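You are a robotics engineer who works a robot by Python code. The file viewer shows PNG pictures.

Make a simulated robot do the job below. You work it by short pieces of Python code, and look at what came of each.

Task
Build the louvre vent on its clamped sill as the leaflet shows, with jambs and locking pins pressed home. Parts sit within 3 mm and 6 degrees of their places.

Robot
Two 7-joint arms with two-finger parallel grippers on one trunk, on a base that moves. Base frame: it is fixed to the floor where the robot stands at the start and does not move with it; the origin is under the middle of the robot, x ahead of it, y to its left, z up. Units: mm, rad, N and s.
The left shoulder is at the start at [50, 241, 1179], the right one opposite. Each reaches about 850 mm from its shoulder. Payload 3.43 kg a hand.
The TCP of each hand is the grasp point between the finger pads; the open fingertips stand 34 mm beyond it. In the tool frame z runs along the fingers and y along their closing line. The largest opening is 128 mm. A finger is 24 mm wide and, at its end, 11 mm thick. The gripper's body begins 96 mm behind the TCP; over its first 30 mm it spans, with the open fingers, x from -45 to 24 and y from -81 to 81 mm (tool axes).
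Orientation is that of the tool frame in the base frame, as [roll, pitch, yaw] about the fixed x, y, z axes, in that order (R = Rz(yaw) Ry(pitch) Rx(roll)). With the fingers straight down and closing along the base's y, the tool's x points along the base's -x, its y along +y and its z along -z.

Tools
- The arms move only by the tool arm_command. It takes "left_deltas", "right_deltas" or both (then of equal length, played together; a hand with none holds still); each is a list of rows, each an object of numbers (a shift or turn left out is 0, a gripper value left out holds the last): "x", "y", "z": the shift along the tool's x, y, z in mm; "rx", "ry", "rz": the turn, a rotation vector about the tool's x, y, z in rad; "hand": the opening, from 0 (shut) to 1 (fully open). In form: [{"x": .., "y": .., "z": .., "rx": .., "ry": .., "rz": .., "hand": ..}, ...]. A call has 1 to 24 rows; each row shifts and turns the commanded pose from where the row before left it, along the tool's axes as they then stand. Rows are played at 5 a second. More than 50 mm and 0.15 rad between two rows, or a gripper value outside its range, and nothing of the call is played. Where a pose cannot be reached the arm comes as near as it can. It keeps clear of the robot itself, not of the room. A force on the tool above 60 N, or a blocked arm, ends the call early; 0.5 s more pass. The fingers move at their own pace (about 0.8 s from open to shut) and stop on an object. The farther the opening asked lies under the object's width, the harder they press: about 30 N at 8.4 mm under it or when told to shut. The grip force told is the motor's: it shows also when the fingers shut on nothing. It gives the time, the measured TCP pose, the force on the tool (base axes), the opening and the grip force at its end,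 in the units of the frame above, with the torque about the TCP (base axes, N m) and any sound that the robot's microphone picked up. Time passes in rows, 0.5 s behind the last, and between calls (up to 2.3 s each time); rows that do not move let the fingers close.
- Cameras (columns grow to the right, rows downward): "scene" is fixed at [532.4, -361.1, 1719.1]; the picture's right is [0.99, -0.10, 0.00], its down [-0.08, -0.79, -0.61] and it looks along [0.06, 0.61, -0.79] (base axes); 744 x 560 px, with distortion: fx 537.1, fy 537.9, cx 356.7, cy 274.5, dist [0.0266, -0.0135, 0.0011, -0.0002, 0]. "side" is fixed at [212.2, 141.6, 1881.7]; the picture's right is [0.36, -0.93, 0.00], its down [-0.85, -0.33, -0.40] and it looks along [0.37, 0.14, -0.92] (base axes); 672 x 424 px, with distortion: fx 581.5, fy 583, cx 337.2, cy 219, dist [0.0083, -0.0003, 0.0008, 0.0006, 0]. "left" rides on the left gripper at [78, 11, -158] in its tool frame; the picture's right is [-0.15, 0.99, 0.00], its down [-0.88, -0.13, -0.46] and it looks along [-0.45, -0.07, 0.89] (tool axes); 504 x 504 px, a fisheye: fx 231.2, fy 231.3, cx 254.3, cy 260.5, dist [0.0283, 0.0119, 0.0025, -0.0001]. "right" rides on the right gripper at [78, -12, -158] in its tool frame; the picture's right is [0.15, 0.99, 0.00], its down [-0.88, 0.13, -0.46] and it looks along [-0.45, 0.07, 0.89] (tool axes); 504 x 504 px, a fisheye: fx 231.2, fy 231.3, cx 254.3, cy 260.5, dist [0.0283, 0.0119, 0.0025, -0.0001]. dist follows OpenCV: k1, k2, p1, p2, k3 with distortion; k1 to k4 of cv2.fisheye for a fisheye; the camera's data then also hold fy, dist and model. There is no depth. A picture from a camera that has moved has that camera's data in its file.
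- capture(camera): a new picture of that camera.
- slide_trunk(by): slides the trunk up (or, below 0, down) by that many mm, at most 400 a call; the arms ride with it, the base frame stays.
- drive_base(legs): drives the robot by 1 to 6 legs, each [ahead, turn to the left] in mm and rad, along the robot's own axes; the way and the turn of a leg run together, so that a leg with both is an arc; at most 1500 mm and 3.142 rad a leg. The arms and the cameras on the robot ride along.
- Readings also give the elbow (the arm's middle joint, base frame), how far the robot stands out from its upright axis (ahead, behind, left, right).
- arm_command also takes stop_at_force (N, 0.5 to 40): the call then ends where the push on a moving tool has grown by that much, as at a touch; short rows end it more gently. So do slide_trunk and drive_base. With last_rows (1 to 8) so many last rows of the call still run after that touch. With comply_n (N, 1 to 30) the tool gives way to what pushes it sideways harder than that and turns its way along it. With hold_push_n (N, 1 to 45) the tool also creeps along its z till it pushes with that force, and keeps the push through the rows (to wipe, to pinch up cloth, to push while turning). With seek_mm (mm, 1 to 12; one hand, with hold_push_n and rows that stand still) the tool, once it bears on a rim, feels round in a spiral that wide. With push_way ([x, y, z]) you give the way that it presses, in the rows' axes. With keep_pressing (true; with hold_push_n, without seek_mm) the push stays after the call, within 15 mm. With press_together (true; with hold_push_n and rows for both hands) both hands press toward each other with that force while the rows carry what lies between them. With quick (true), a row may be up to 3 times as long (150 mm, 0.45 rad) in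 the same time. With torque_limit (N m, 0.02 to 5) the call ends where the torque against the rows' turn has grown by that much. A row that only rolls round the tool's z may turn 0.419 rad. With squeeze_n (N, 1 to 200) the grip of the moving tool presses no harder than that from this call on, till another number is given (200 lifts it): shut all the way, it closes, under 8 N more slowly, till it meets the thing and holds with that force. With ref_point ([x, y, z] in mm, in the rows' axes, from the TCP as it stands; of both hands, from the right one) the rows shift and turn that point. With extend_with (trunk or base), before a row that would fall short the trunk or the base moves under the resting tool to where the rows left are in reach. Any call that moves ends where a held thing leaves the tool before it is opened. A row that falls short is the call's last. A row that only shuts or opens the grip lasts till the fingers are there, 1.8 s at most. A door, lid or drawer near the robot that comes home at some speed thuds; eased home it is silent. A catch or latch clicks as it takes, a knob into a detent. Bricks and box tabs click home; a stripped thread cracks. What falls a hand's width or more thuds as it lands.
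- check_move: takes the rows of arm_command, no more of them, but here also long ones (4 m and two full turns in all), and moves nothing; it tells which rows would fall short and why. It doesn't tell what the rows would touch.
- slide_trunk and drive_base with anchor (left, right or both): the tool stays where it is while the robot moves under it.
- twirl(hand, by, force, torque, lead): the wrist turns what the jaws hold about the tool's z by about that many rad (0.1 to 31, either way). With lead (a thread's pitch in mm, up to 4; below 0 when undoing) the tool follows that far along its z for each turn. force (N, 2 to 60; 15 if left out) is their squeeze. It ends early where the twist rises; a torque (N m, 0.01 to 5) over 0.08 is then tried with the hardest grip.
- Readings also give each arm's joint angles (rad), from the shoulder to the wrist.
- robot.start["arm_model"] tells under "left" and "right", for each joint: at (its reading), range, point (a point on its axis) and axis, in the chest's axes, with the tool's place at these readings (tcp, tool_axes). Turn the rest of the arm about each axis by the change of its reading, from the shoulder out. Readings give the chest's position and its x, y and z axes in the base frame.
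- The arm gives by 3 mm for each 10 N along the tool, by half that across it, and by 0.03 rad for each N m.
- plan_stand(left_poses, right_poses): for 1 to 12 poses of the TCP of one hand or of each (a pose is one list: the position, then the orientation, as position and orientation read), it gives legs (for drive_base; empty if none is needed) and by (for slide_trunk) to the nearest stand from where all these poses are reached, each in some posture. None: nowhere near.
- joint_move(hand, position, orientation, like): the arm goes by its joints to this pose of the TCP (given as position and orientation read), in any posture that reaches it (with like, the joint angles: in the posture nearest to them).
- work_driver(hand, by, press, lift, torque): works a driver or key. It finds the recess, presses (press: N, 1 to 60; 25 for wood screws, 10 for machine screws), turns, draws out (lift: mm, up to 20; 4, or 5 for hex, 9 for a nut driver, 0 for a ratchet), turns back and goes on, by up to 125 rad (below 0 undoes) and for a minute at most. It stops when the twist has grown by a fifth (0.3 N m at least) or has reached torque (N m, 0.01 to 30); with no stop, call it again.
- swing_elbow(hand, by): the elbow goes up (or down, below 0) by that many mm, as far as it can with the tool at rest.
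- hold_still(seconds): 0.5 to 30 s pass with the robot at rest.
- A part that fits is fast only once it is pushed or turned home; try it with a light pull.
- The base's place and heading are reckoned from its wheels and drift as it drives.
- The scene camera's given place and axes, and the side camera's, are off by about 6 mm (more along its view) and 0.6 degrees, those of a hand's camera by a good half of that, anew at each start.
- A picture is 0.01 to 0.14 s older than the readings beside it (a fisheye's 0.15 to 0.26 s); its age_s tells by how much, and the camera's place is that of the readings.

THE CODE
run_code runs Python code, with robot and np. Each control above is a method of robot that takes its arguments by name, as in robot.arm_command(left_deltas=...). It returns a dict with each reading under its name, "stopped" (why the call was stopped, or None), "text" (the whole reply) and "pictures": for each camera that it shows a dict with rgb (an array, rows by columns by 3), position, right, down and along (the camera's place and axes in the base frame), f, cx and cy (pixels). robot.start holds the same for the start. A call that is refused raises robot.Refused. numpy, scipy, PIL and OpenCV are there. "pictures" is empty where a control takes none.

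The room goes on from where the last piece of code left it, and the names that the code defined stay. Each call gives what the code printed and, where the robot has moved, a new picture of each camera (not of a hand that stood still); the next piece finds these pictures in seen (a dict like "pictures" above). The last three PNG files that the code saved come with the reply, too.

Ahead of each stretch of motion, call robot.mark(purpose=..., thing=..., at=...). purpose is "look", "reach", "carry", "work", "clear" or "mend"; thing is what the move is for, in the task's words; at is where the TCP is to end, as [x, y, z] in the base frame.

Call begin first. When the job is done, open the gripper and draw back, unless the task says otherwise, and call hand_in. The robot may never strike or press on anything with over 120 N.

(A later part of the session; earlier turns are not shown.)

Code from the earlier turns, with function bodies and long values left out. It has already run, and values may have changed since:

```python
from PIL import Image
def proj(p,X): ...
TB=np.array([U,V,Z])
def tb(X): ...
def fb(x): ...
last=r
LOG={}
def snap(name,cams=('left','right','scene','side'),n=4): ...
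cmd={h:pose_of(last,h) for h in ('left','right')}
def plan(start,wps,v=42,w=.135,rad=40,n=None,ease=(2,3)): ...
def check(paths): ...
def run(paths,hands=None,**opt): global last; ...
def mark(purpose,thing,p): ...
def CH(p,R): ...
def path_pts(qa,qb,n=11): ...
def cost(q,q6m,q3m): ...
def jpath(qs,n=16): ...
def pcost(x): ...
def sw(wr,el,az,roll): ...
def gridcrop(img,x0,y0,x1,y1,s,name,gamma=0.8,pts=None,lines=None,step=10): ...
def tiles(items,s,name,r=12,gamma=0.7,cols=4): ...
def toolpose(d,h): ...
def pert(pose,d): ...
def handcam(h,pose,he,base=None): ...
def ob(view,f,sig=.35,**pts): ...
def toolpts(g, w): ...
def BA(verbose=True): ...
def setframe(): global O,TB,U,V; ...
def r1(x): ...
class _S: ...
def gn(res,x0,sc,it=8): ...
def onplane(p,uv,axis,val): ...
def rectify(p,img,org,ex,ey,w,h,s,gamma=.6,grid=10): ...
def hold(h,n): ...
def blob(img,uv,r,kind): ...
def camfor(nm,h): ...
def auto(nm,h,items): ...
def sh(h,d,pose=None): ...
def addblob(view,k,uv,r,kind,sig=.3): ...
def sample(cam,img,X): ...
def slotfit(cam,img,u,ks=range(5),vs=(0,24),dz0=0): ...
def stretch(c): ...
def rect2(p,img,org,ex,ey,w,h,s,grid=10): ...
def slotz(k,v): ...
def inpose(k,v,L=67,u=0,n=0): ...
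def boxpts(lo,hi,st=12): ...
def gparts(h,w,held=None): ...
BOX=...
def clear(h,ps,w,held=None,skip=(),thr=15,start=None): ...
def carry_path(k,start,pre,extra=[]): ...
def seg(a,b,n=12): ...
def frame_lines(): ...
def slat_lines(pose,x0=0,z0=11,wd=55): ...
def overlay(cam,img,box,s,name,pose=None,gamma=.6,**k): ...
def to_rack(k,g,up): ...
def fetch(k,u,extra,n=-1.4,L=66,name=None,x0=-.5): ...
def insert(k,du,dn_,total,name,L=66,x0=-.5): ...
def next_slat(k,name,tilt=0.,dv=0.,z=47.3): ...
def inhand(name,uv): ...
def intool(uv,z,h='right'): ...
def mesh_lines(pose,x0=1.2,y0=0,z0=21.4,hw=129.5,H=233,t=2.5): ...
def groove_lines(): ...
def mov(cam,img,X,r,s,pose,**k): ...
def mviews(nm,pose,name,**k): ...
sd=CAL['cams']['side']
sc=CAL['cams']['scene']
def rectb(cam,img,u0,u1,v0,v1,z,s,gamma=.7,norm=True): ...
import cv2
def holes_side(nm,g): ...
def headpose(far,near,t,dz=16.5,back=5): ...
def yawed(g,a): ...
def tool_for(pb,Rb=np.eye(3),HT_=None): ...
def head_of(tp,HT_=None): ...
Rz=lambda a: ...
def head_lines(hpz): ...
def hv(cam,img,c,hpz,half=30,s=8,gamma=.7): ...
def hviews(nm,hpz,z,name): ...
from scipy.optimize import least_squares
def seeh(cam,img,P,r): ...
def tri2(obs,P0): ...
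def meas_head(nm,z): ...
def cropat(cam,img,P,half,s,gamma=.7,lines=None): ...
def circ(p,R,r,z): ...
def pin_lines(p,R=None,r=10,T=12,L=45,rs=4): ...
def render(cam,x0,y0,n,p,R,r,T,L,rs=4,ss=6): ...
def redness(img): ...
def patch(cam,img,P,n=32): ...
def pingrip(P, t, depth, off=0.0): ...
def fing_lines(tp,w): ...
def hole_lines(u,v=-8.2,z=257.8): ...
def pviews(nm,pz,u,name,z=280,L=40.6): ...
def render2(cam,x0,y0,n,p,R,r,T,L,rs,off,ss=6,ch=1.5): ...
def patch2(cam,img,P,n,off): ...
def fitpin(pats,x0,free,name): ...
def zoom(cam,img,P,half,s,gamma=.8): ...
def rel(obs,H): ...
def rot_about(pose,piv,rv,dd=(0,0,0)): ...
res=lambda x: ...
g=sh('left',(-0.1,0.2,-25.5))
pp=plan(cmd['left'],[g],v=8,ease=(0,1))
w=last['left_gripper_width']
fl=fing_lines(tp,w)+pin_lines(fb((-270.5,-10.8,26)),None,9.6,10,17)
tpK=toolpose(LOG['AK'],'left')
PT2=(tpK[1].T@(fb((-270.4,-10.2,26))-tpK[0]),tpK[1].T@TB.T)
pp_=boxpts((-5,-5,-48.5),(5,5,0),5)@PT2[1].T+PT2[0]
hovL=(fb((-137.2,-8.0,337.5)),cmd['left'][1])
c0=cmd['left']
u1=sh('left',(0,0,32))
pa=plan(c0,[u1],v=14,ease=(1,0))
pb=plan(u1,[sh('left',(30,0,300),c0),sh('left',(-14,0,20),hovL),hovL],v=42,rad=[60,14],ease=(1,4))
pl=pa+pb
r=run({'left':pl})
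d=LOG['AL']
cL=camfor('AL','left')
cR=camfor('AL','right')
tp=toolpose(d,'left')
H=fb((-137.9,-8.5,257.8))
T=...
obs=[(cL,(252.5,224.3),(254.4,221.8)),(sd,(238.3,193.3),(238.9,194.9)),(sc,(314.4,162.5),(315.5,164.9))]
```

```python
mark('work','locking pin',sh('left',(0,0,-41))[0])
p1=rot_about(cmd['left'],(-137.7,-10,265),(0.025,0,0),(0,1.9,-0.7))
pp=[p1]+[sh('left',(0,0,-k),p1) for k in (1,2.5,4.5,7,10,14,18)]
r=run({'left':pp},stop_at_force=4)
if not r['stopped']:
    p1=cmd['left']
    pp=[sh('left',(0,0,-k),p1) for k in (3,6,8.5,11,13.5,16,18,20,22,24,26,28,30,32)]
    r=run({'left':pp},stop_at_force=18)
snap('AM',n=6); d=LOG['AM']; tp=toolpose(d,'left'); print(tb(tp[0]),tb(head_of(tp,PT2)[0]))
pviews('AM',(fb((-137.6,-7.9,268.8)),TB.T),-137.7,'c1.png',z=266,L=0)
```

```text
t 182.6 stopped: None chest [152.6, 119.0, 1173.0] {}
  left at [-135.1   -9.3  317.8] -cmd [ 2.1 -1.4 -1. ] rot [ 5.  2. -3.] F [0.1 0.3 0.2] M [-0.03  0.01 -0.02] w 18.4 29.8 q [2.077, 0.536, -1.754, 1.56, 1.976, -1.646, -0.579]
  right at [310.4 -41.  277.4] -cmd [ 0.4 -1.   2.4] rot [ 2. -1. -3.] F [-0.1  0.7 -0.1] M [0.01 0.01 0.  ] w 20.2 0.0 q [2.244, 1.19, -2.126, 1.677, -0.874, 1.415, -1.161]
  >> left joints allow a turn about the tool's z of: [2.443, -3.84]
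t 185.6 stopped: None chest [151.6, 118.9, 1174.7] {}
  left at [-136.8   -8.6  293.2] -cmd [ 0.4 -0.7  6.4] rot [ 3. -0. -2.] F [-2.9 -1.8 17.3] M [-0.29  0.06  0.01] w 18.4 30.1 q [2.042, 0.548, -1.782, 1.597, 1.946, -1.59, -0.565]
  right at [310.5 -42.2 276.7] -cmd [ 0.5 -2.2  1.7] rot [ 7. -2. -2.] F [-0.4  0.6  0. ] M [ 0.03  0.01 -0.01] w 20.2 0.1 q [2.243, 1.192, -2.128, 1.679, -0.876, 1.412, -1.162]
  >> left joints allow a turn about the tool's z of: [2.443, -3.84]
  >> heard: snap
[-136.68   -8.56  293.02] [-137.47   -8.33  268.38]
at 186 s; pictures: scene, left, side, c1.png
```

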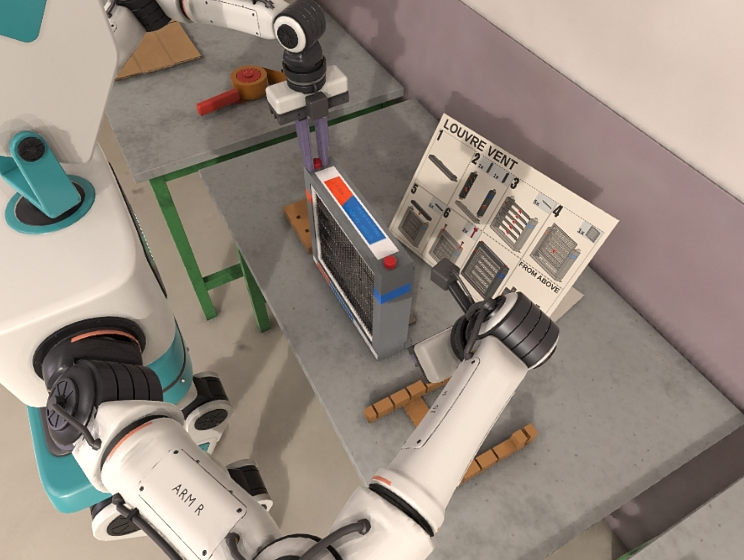

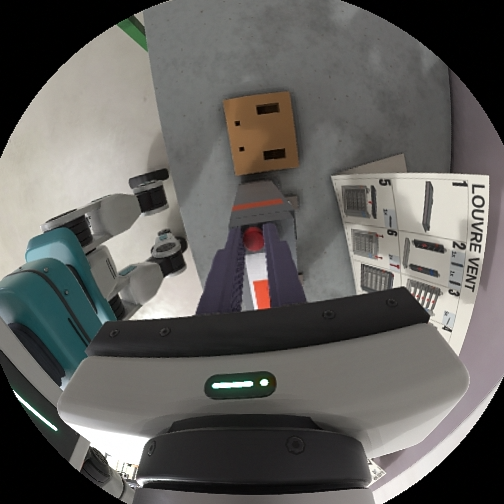

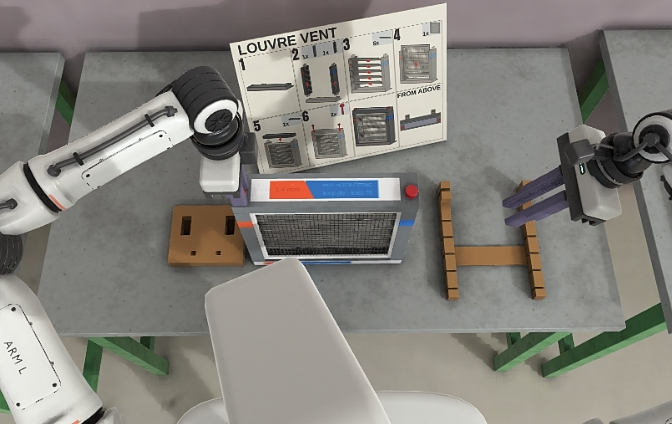

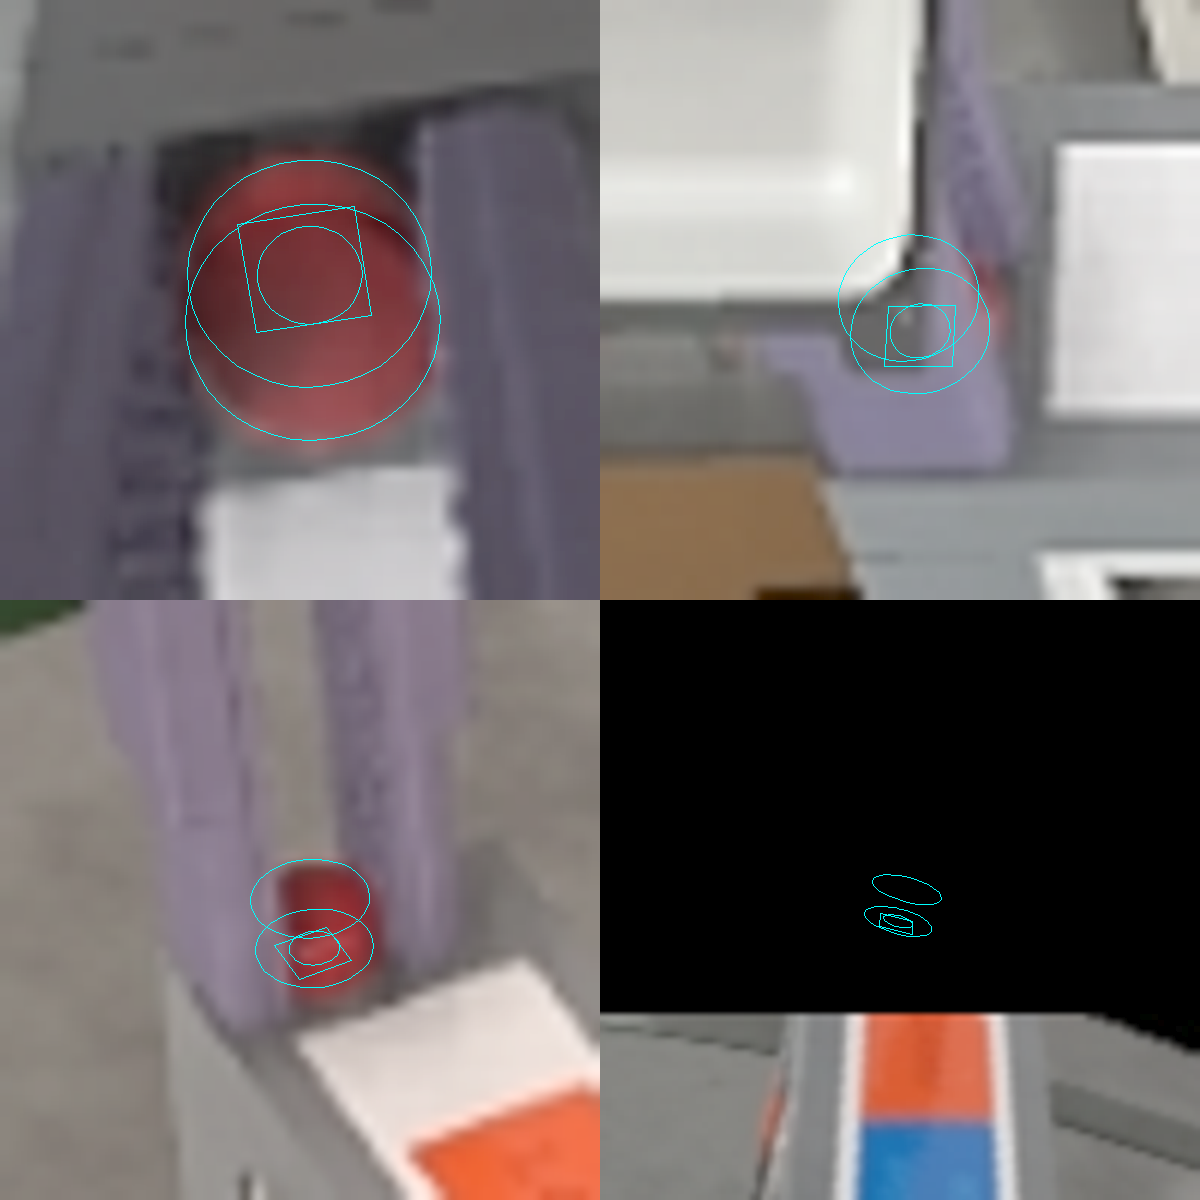

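```python
p0=sh('left',(0,0,6)); up=sh('left',(0,0,48),p0); away=sh('left',(-170,-60,75),p0)
pl=[p0]*3+plan(p0,[up,away],v=36,rad=25,ease=(2,3))
check({'left':pl}); BOX['pinHL']=((-148,-18,258),(-127,2,270)); clear('left',pl[3:],50,thr=15,start=p0)
mark('clear','locking pin',away[0])
r=run({'left':pl,'right':hold('right',len(pl))},hands={'left':{0:0.4,6:0.8},'right':{6:0.6}})
snap('AN',n=8); d=LOG['AN']; cL=camfor('AN','left'); cR=camfor('AN','right')
gridcrop(d['side']['rgb'],220,160,430,280,7,'c1.png',0.8)
gridcrop(d['scene']['rgb'],280,140,440,370,5,'c2.png',0.8)
for u in(-137.5,137.5):
    P0=fb((u,-7.8,263)); pats=[patch(sd,d['side']['rgb'],P0,22),patch(sc,d['scene']['rgb'],P0,22)]+([patch(cR,d['right']['rgb'],P0,36)] if u>0 else [patch(cL,d['left']['rgb'],P0,30)] )
    res=lambda x:np.concatenate([(render(c,x0,y0,n,fb(x[:3]),TB.T,x[3],10,0)-m).ravel() for c,x0,y0,n,m in pats[:3 if u>0 else 2]])
    s=least_squares(res,np.r_[u,-7.8,268,10],jac=lambda x:np.array([(res(x+e*.3)-res(x-e*.3))/.6 for e in np.eye(4)]).T,max_nfev=15); print('pin top',s.x.round(1))
Image.fromarray(np.hstack([cropat(sd,d['side']['rgb'],(u,-8,262),20,9,lines=pin_lines(fb((u,-7.8,268)),None,10,10,0)) for u in(-137.5,137.5)]+[cropat(sc,d['scene']['rgb'],(u,-8,262),20,9,lines=pin_lines(fb((u,-7.8,268)),None,10,10,0)) for u in(-137.5,137.5)])).save('c3.png')
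```

```text
check: every row is in reach
near: {('fing', 'head'): (5.8, 0), ('fing', 'pinHL'): (14.1, 0)}
t 188.5 stopped: None chest [152.5, 119.6, 1171.7] {}
  left at [-305.8  -68.8  365.6] -cmd [ 1.4 -0.9 -2.2] rot [ 2. -1. -1.] F [-0.2  0.2  0.8] M [0.01 0.01 0.  ] w 102.5 0.0 q [2.227, 1.012, -1.731, 1.735, 1.967, -1.883, -0.82]
  right at [310.  -41.  276.2] -cmd [-0.  -1.   1.2] rot [ 4.  3. -2.] F [-0.   1.1 -1.1] M [ 0.    0.   -0.05] w 76.6 0.0 q [2.246, 1.192, -2.126, 1.676, -0.874, 1.417, -1.162]
  >> left joints allow a turn about the tool's z of: [2.094, -4.014]
  >> right joints allow a turn about the tool's z of: [4.189, -1.92]
pin top [-137.5   -8.1  267.8    9.9]
pin top [137.1  -7.8 268.4   9.7]
at 188 s; pictures: scene, right, left, side, c1.png, c2.png, c3.png
```

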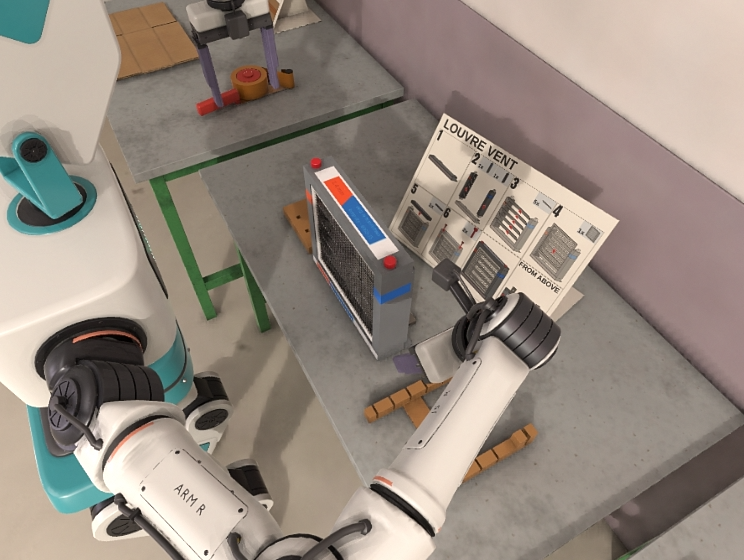

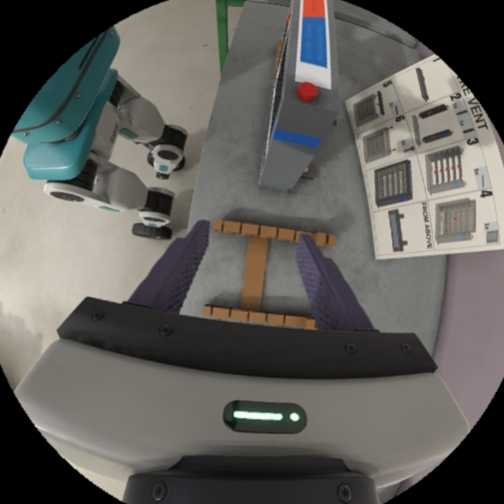

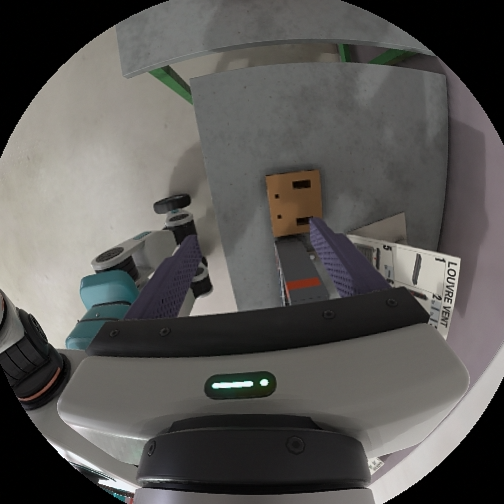

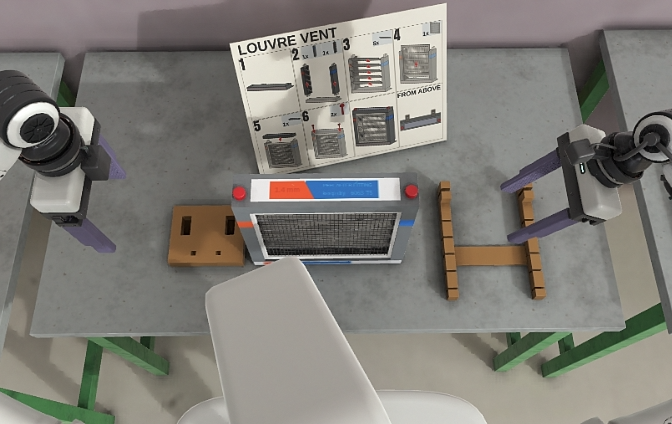

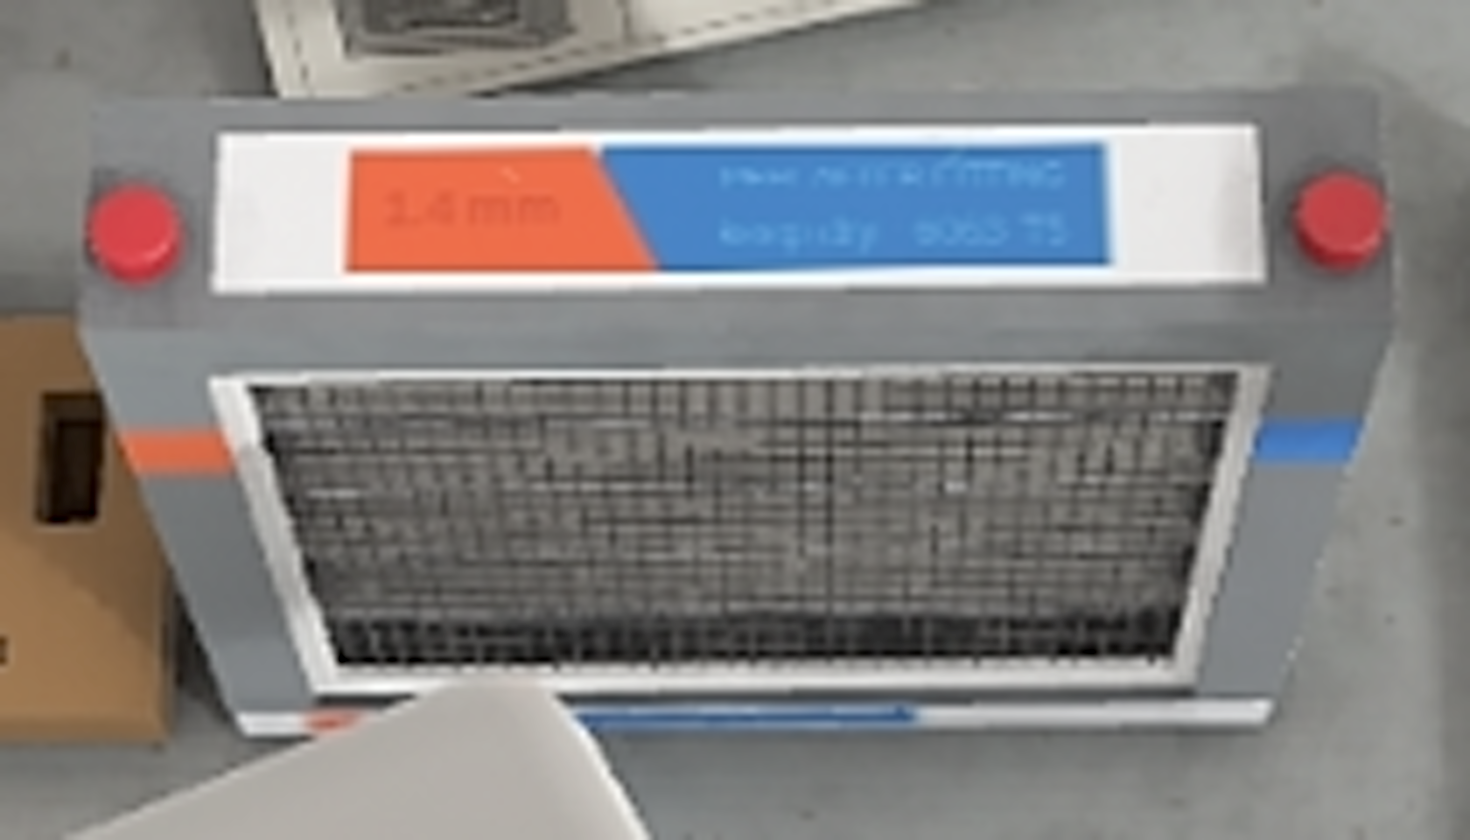

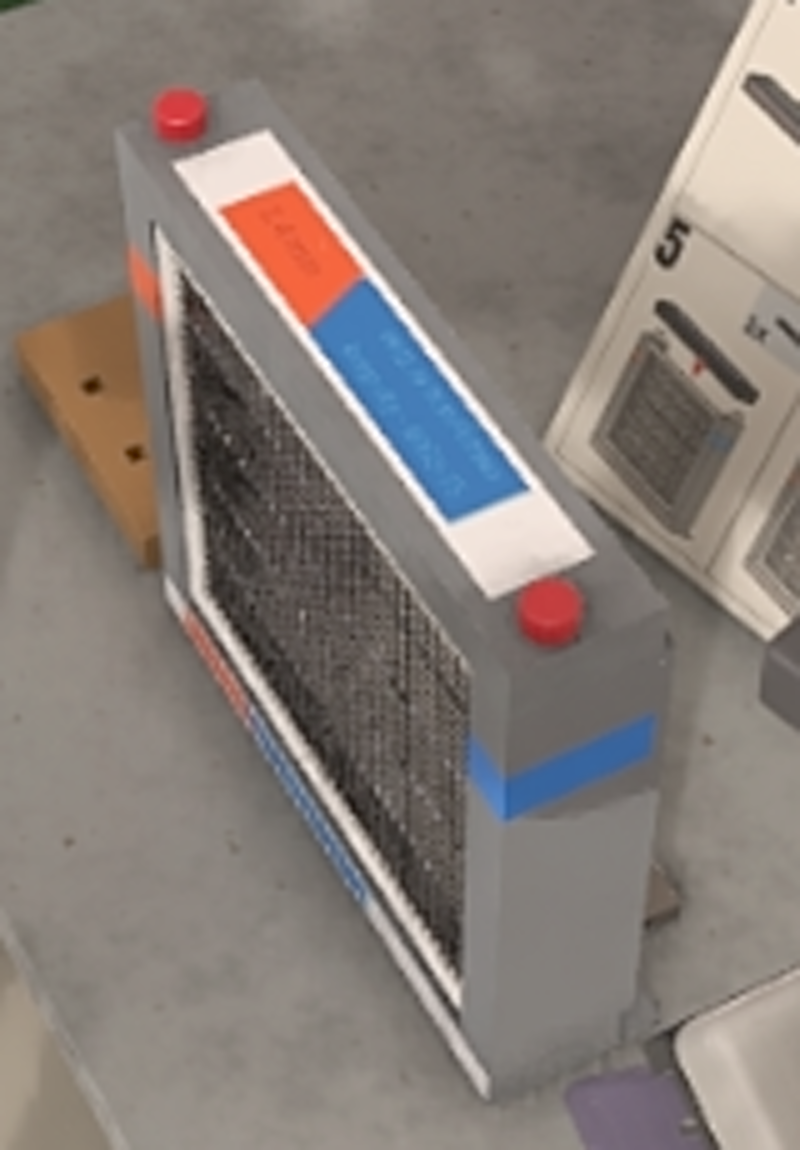

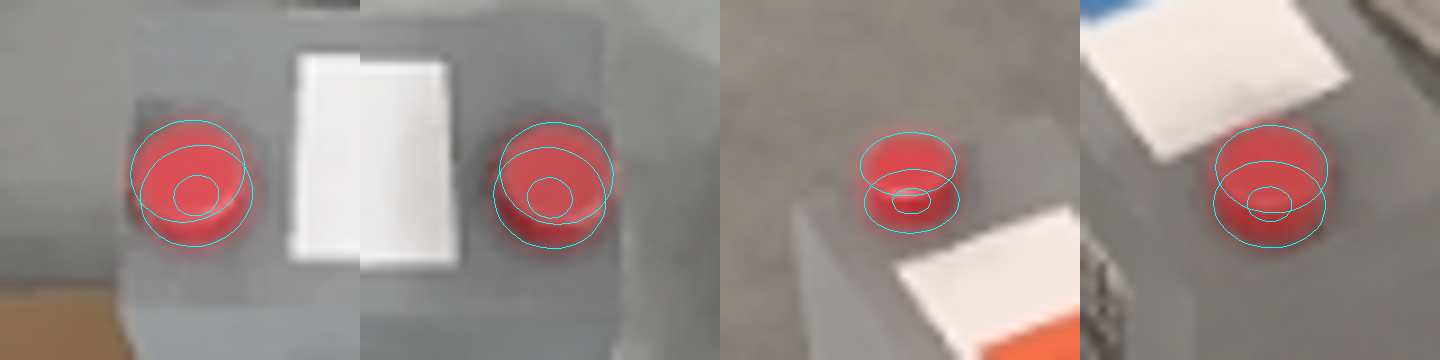

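```python
print(list(LOG))
def big(img,box,s,g=.7):
    x0,y0,x1,y1=box; im=cv2.resize(img[y0:y1,x0:x1].astype(np.float32),None,fx=s,fy=s,interpolation=cv2.INTER_CUBIC); return ((im.clip(0,255)/255)**g*255).astype(np.uint8)
box=(235,190,420,270)
Image.fromarray(np.vstack([big(LOG['V']['side']['rgb'],box,7),big(LOG['AN']['side']['rgb'],box,7)])).save('c1.png')
s0=robot.start['pictures']
Image.fromarray(np.vstack([np.hstack([s0['scene']['rgb'],np.clip(d['scene']['rgb'],0,255)]).astype(np.uint8),np.pad(np.hstack([s0['side']['rgb'],np.clip(d['side']['rgb'],0,255)]).astype(np.uint8),((0,0),(0,144),(0,0)))])).save('c2.png')
```

```text
['A', 'B', 'C', 'D', 'E', 'F', 'G', 'H', 'I', 'J', 'K', 'L', 'M', 'N', 'O', 'P', 'Q', 'R2', 'S2', 'Q3', 'R3', 'S3', 'Q4', 'R4', 'S4', 'Q5', 'R5', 'S5', 'T', 'U', 'V', 'W', 'X', 'Y', 'Z', 'AA', 'AB', 'AC', 'AD', 'AE', 'AF', 'AG', 'AH', 'AI', 'AJ', 'AK', 'AL', 'AM', 'AN']
at 188 s; pictures: c1.png, c2.png
```

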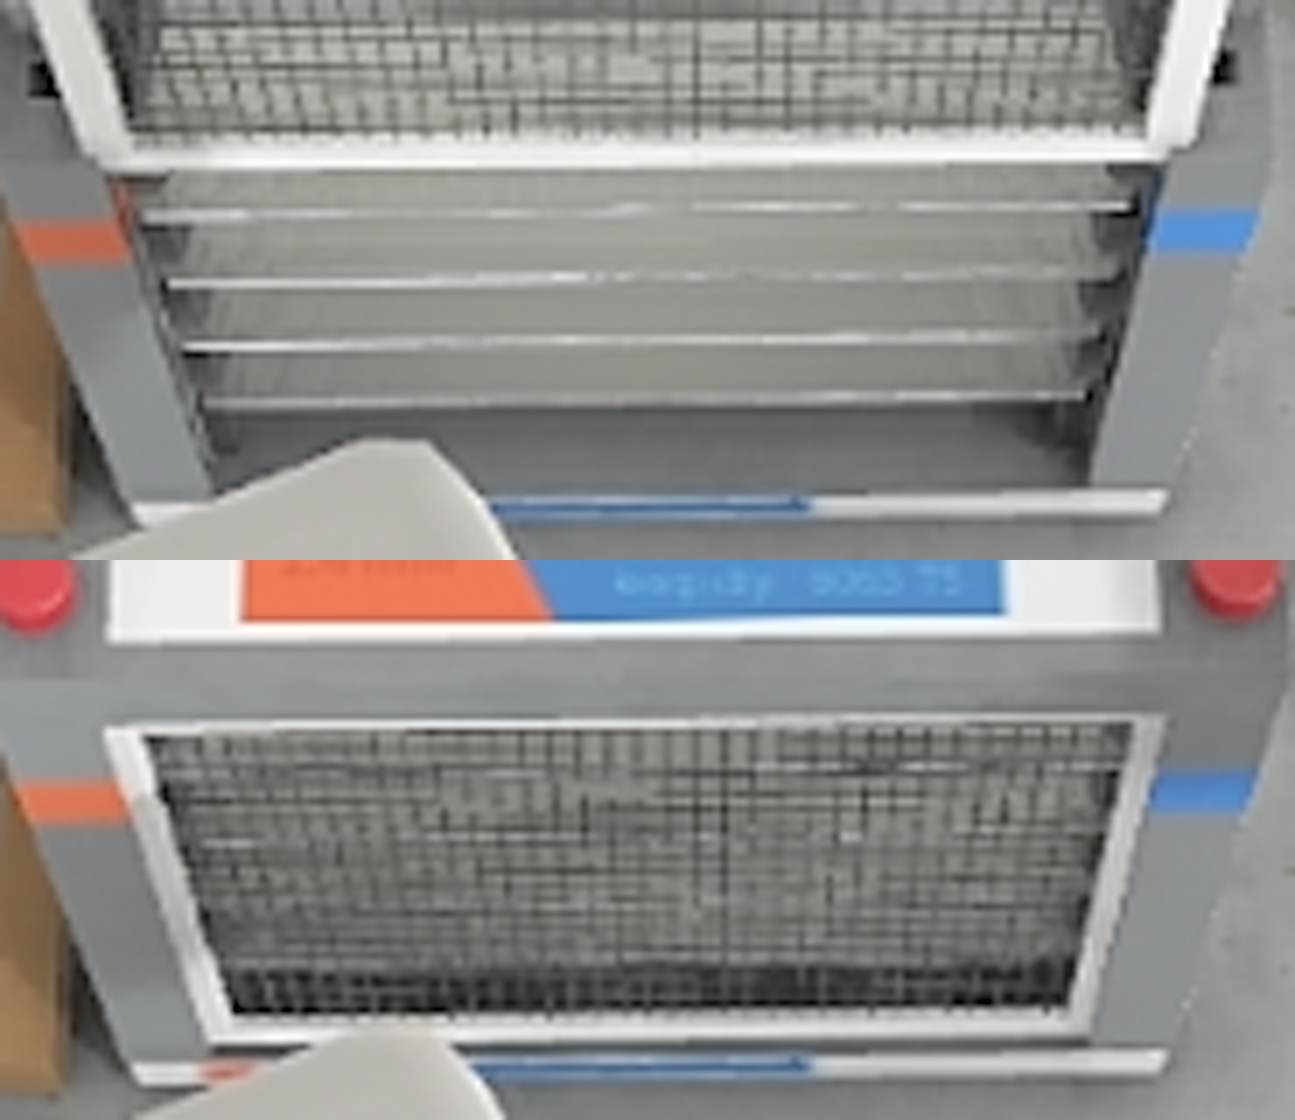

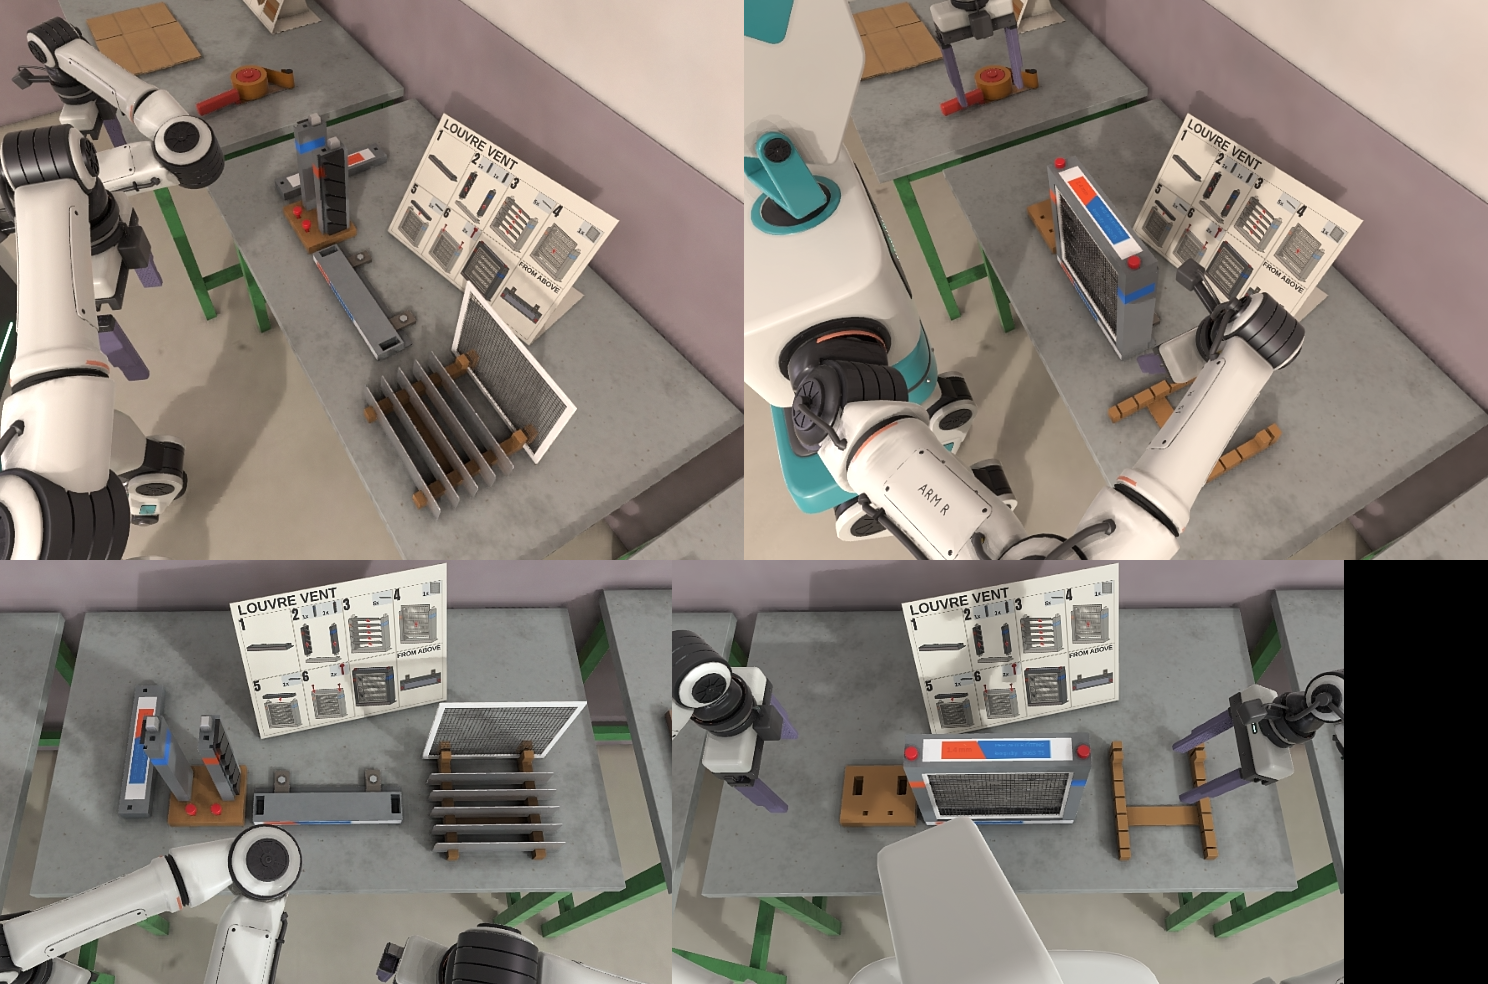

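Request:
hand_in()

```text
Handed in.
```

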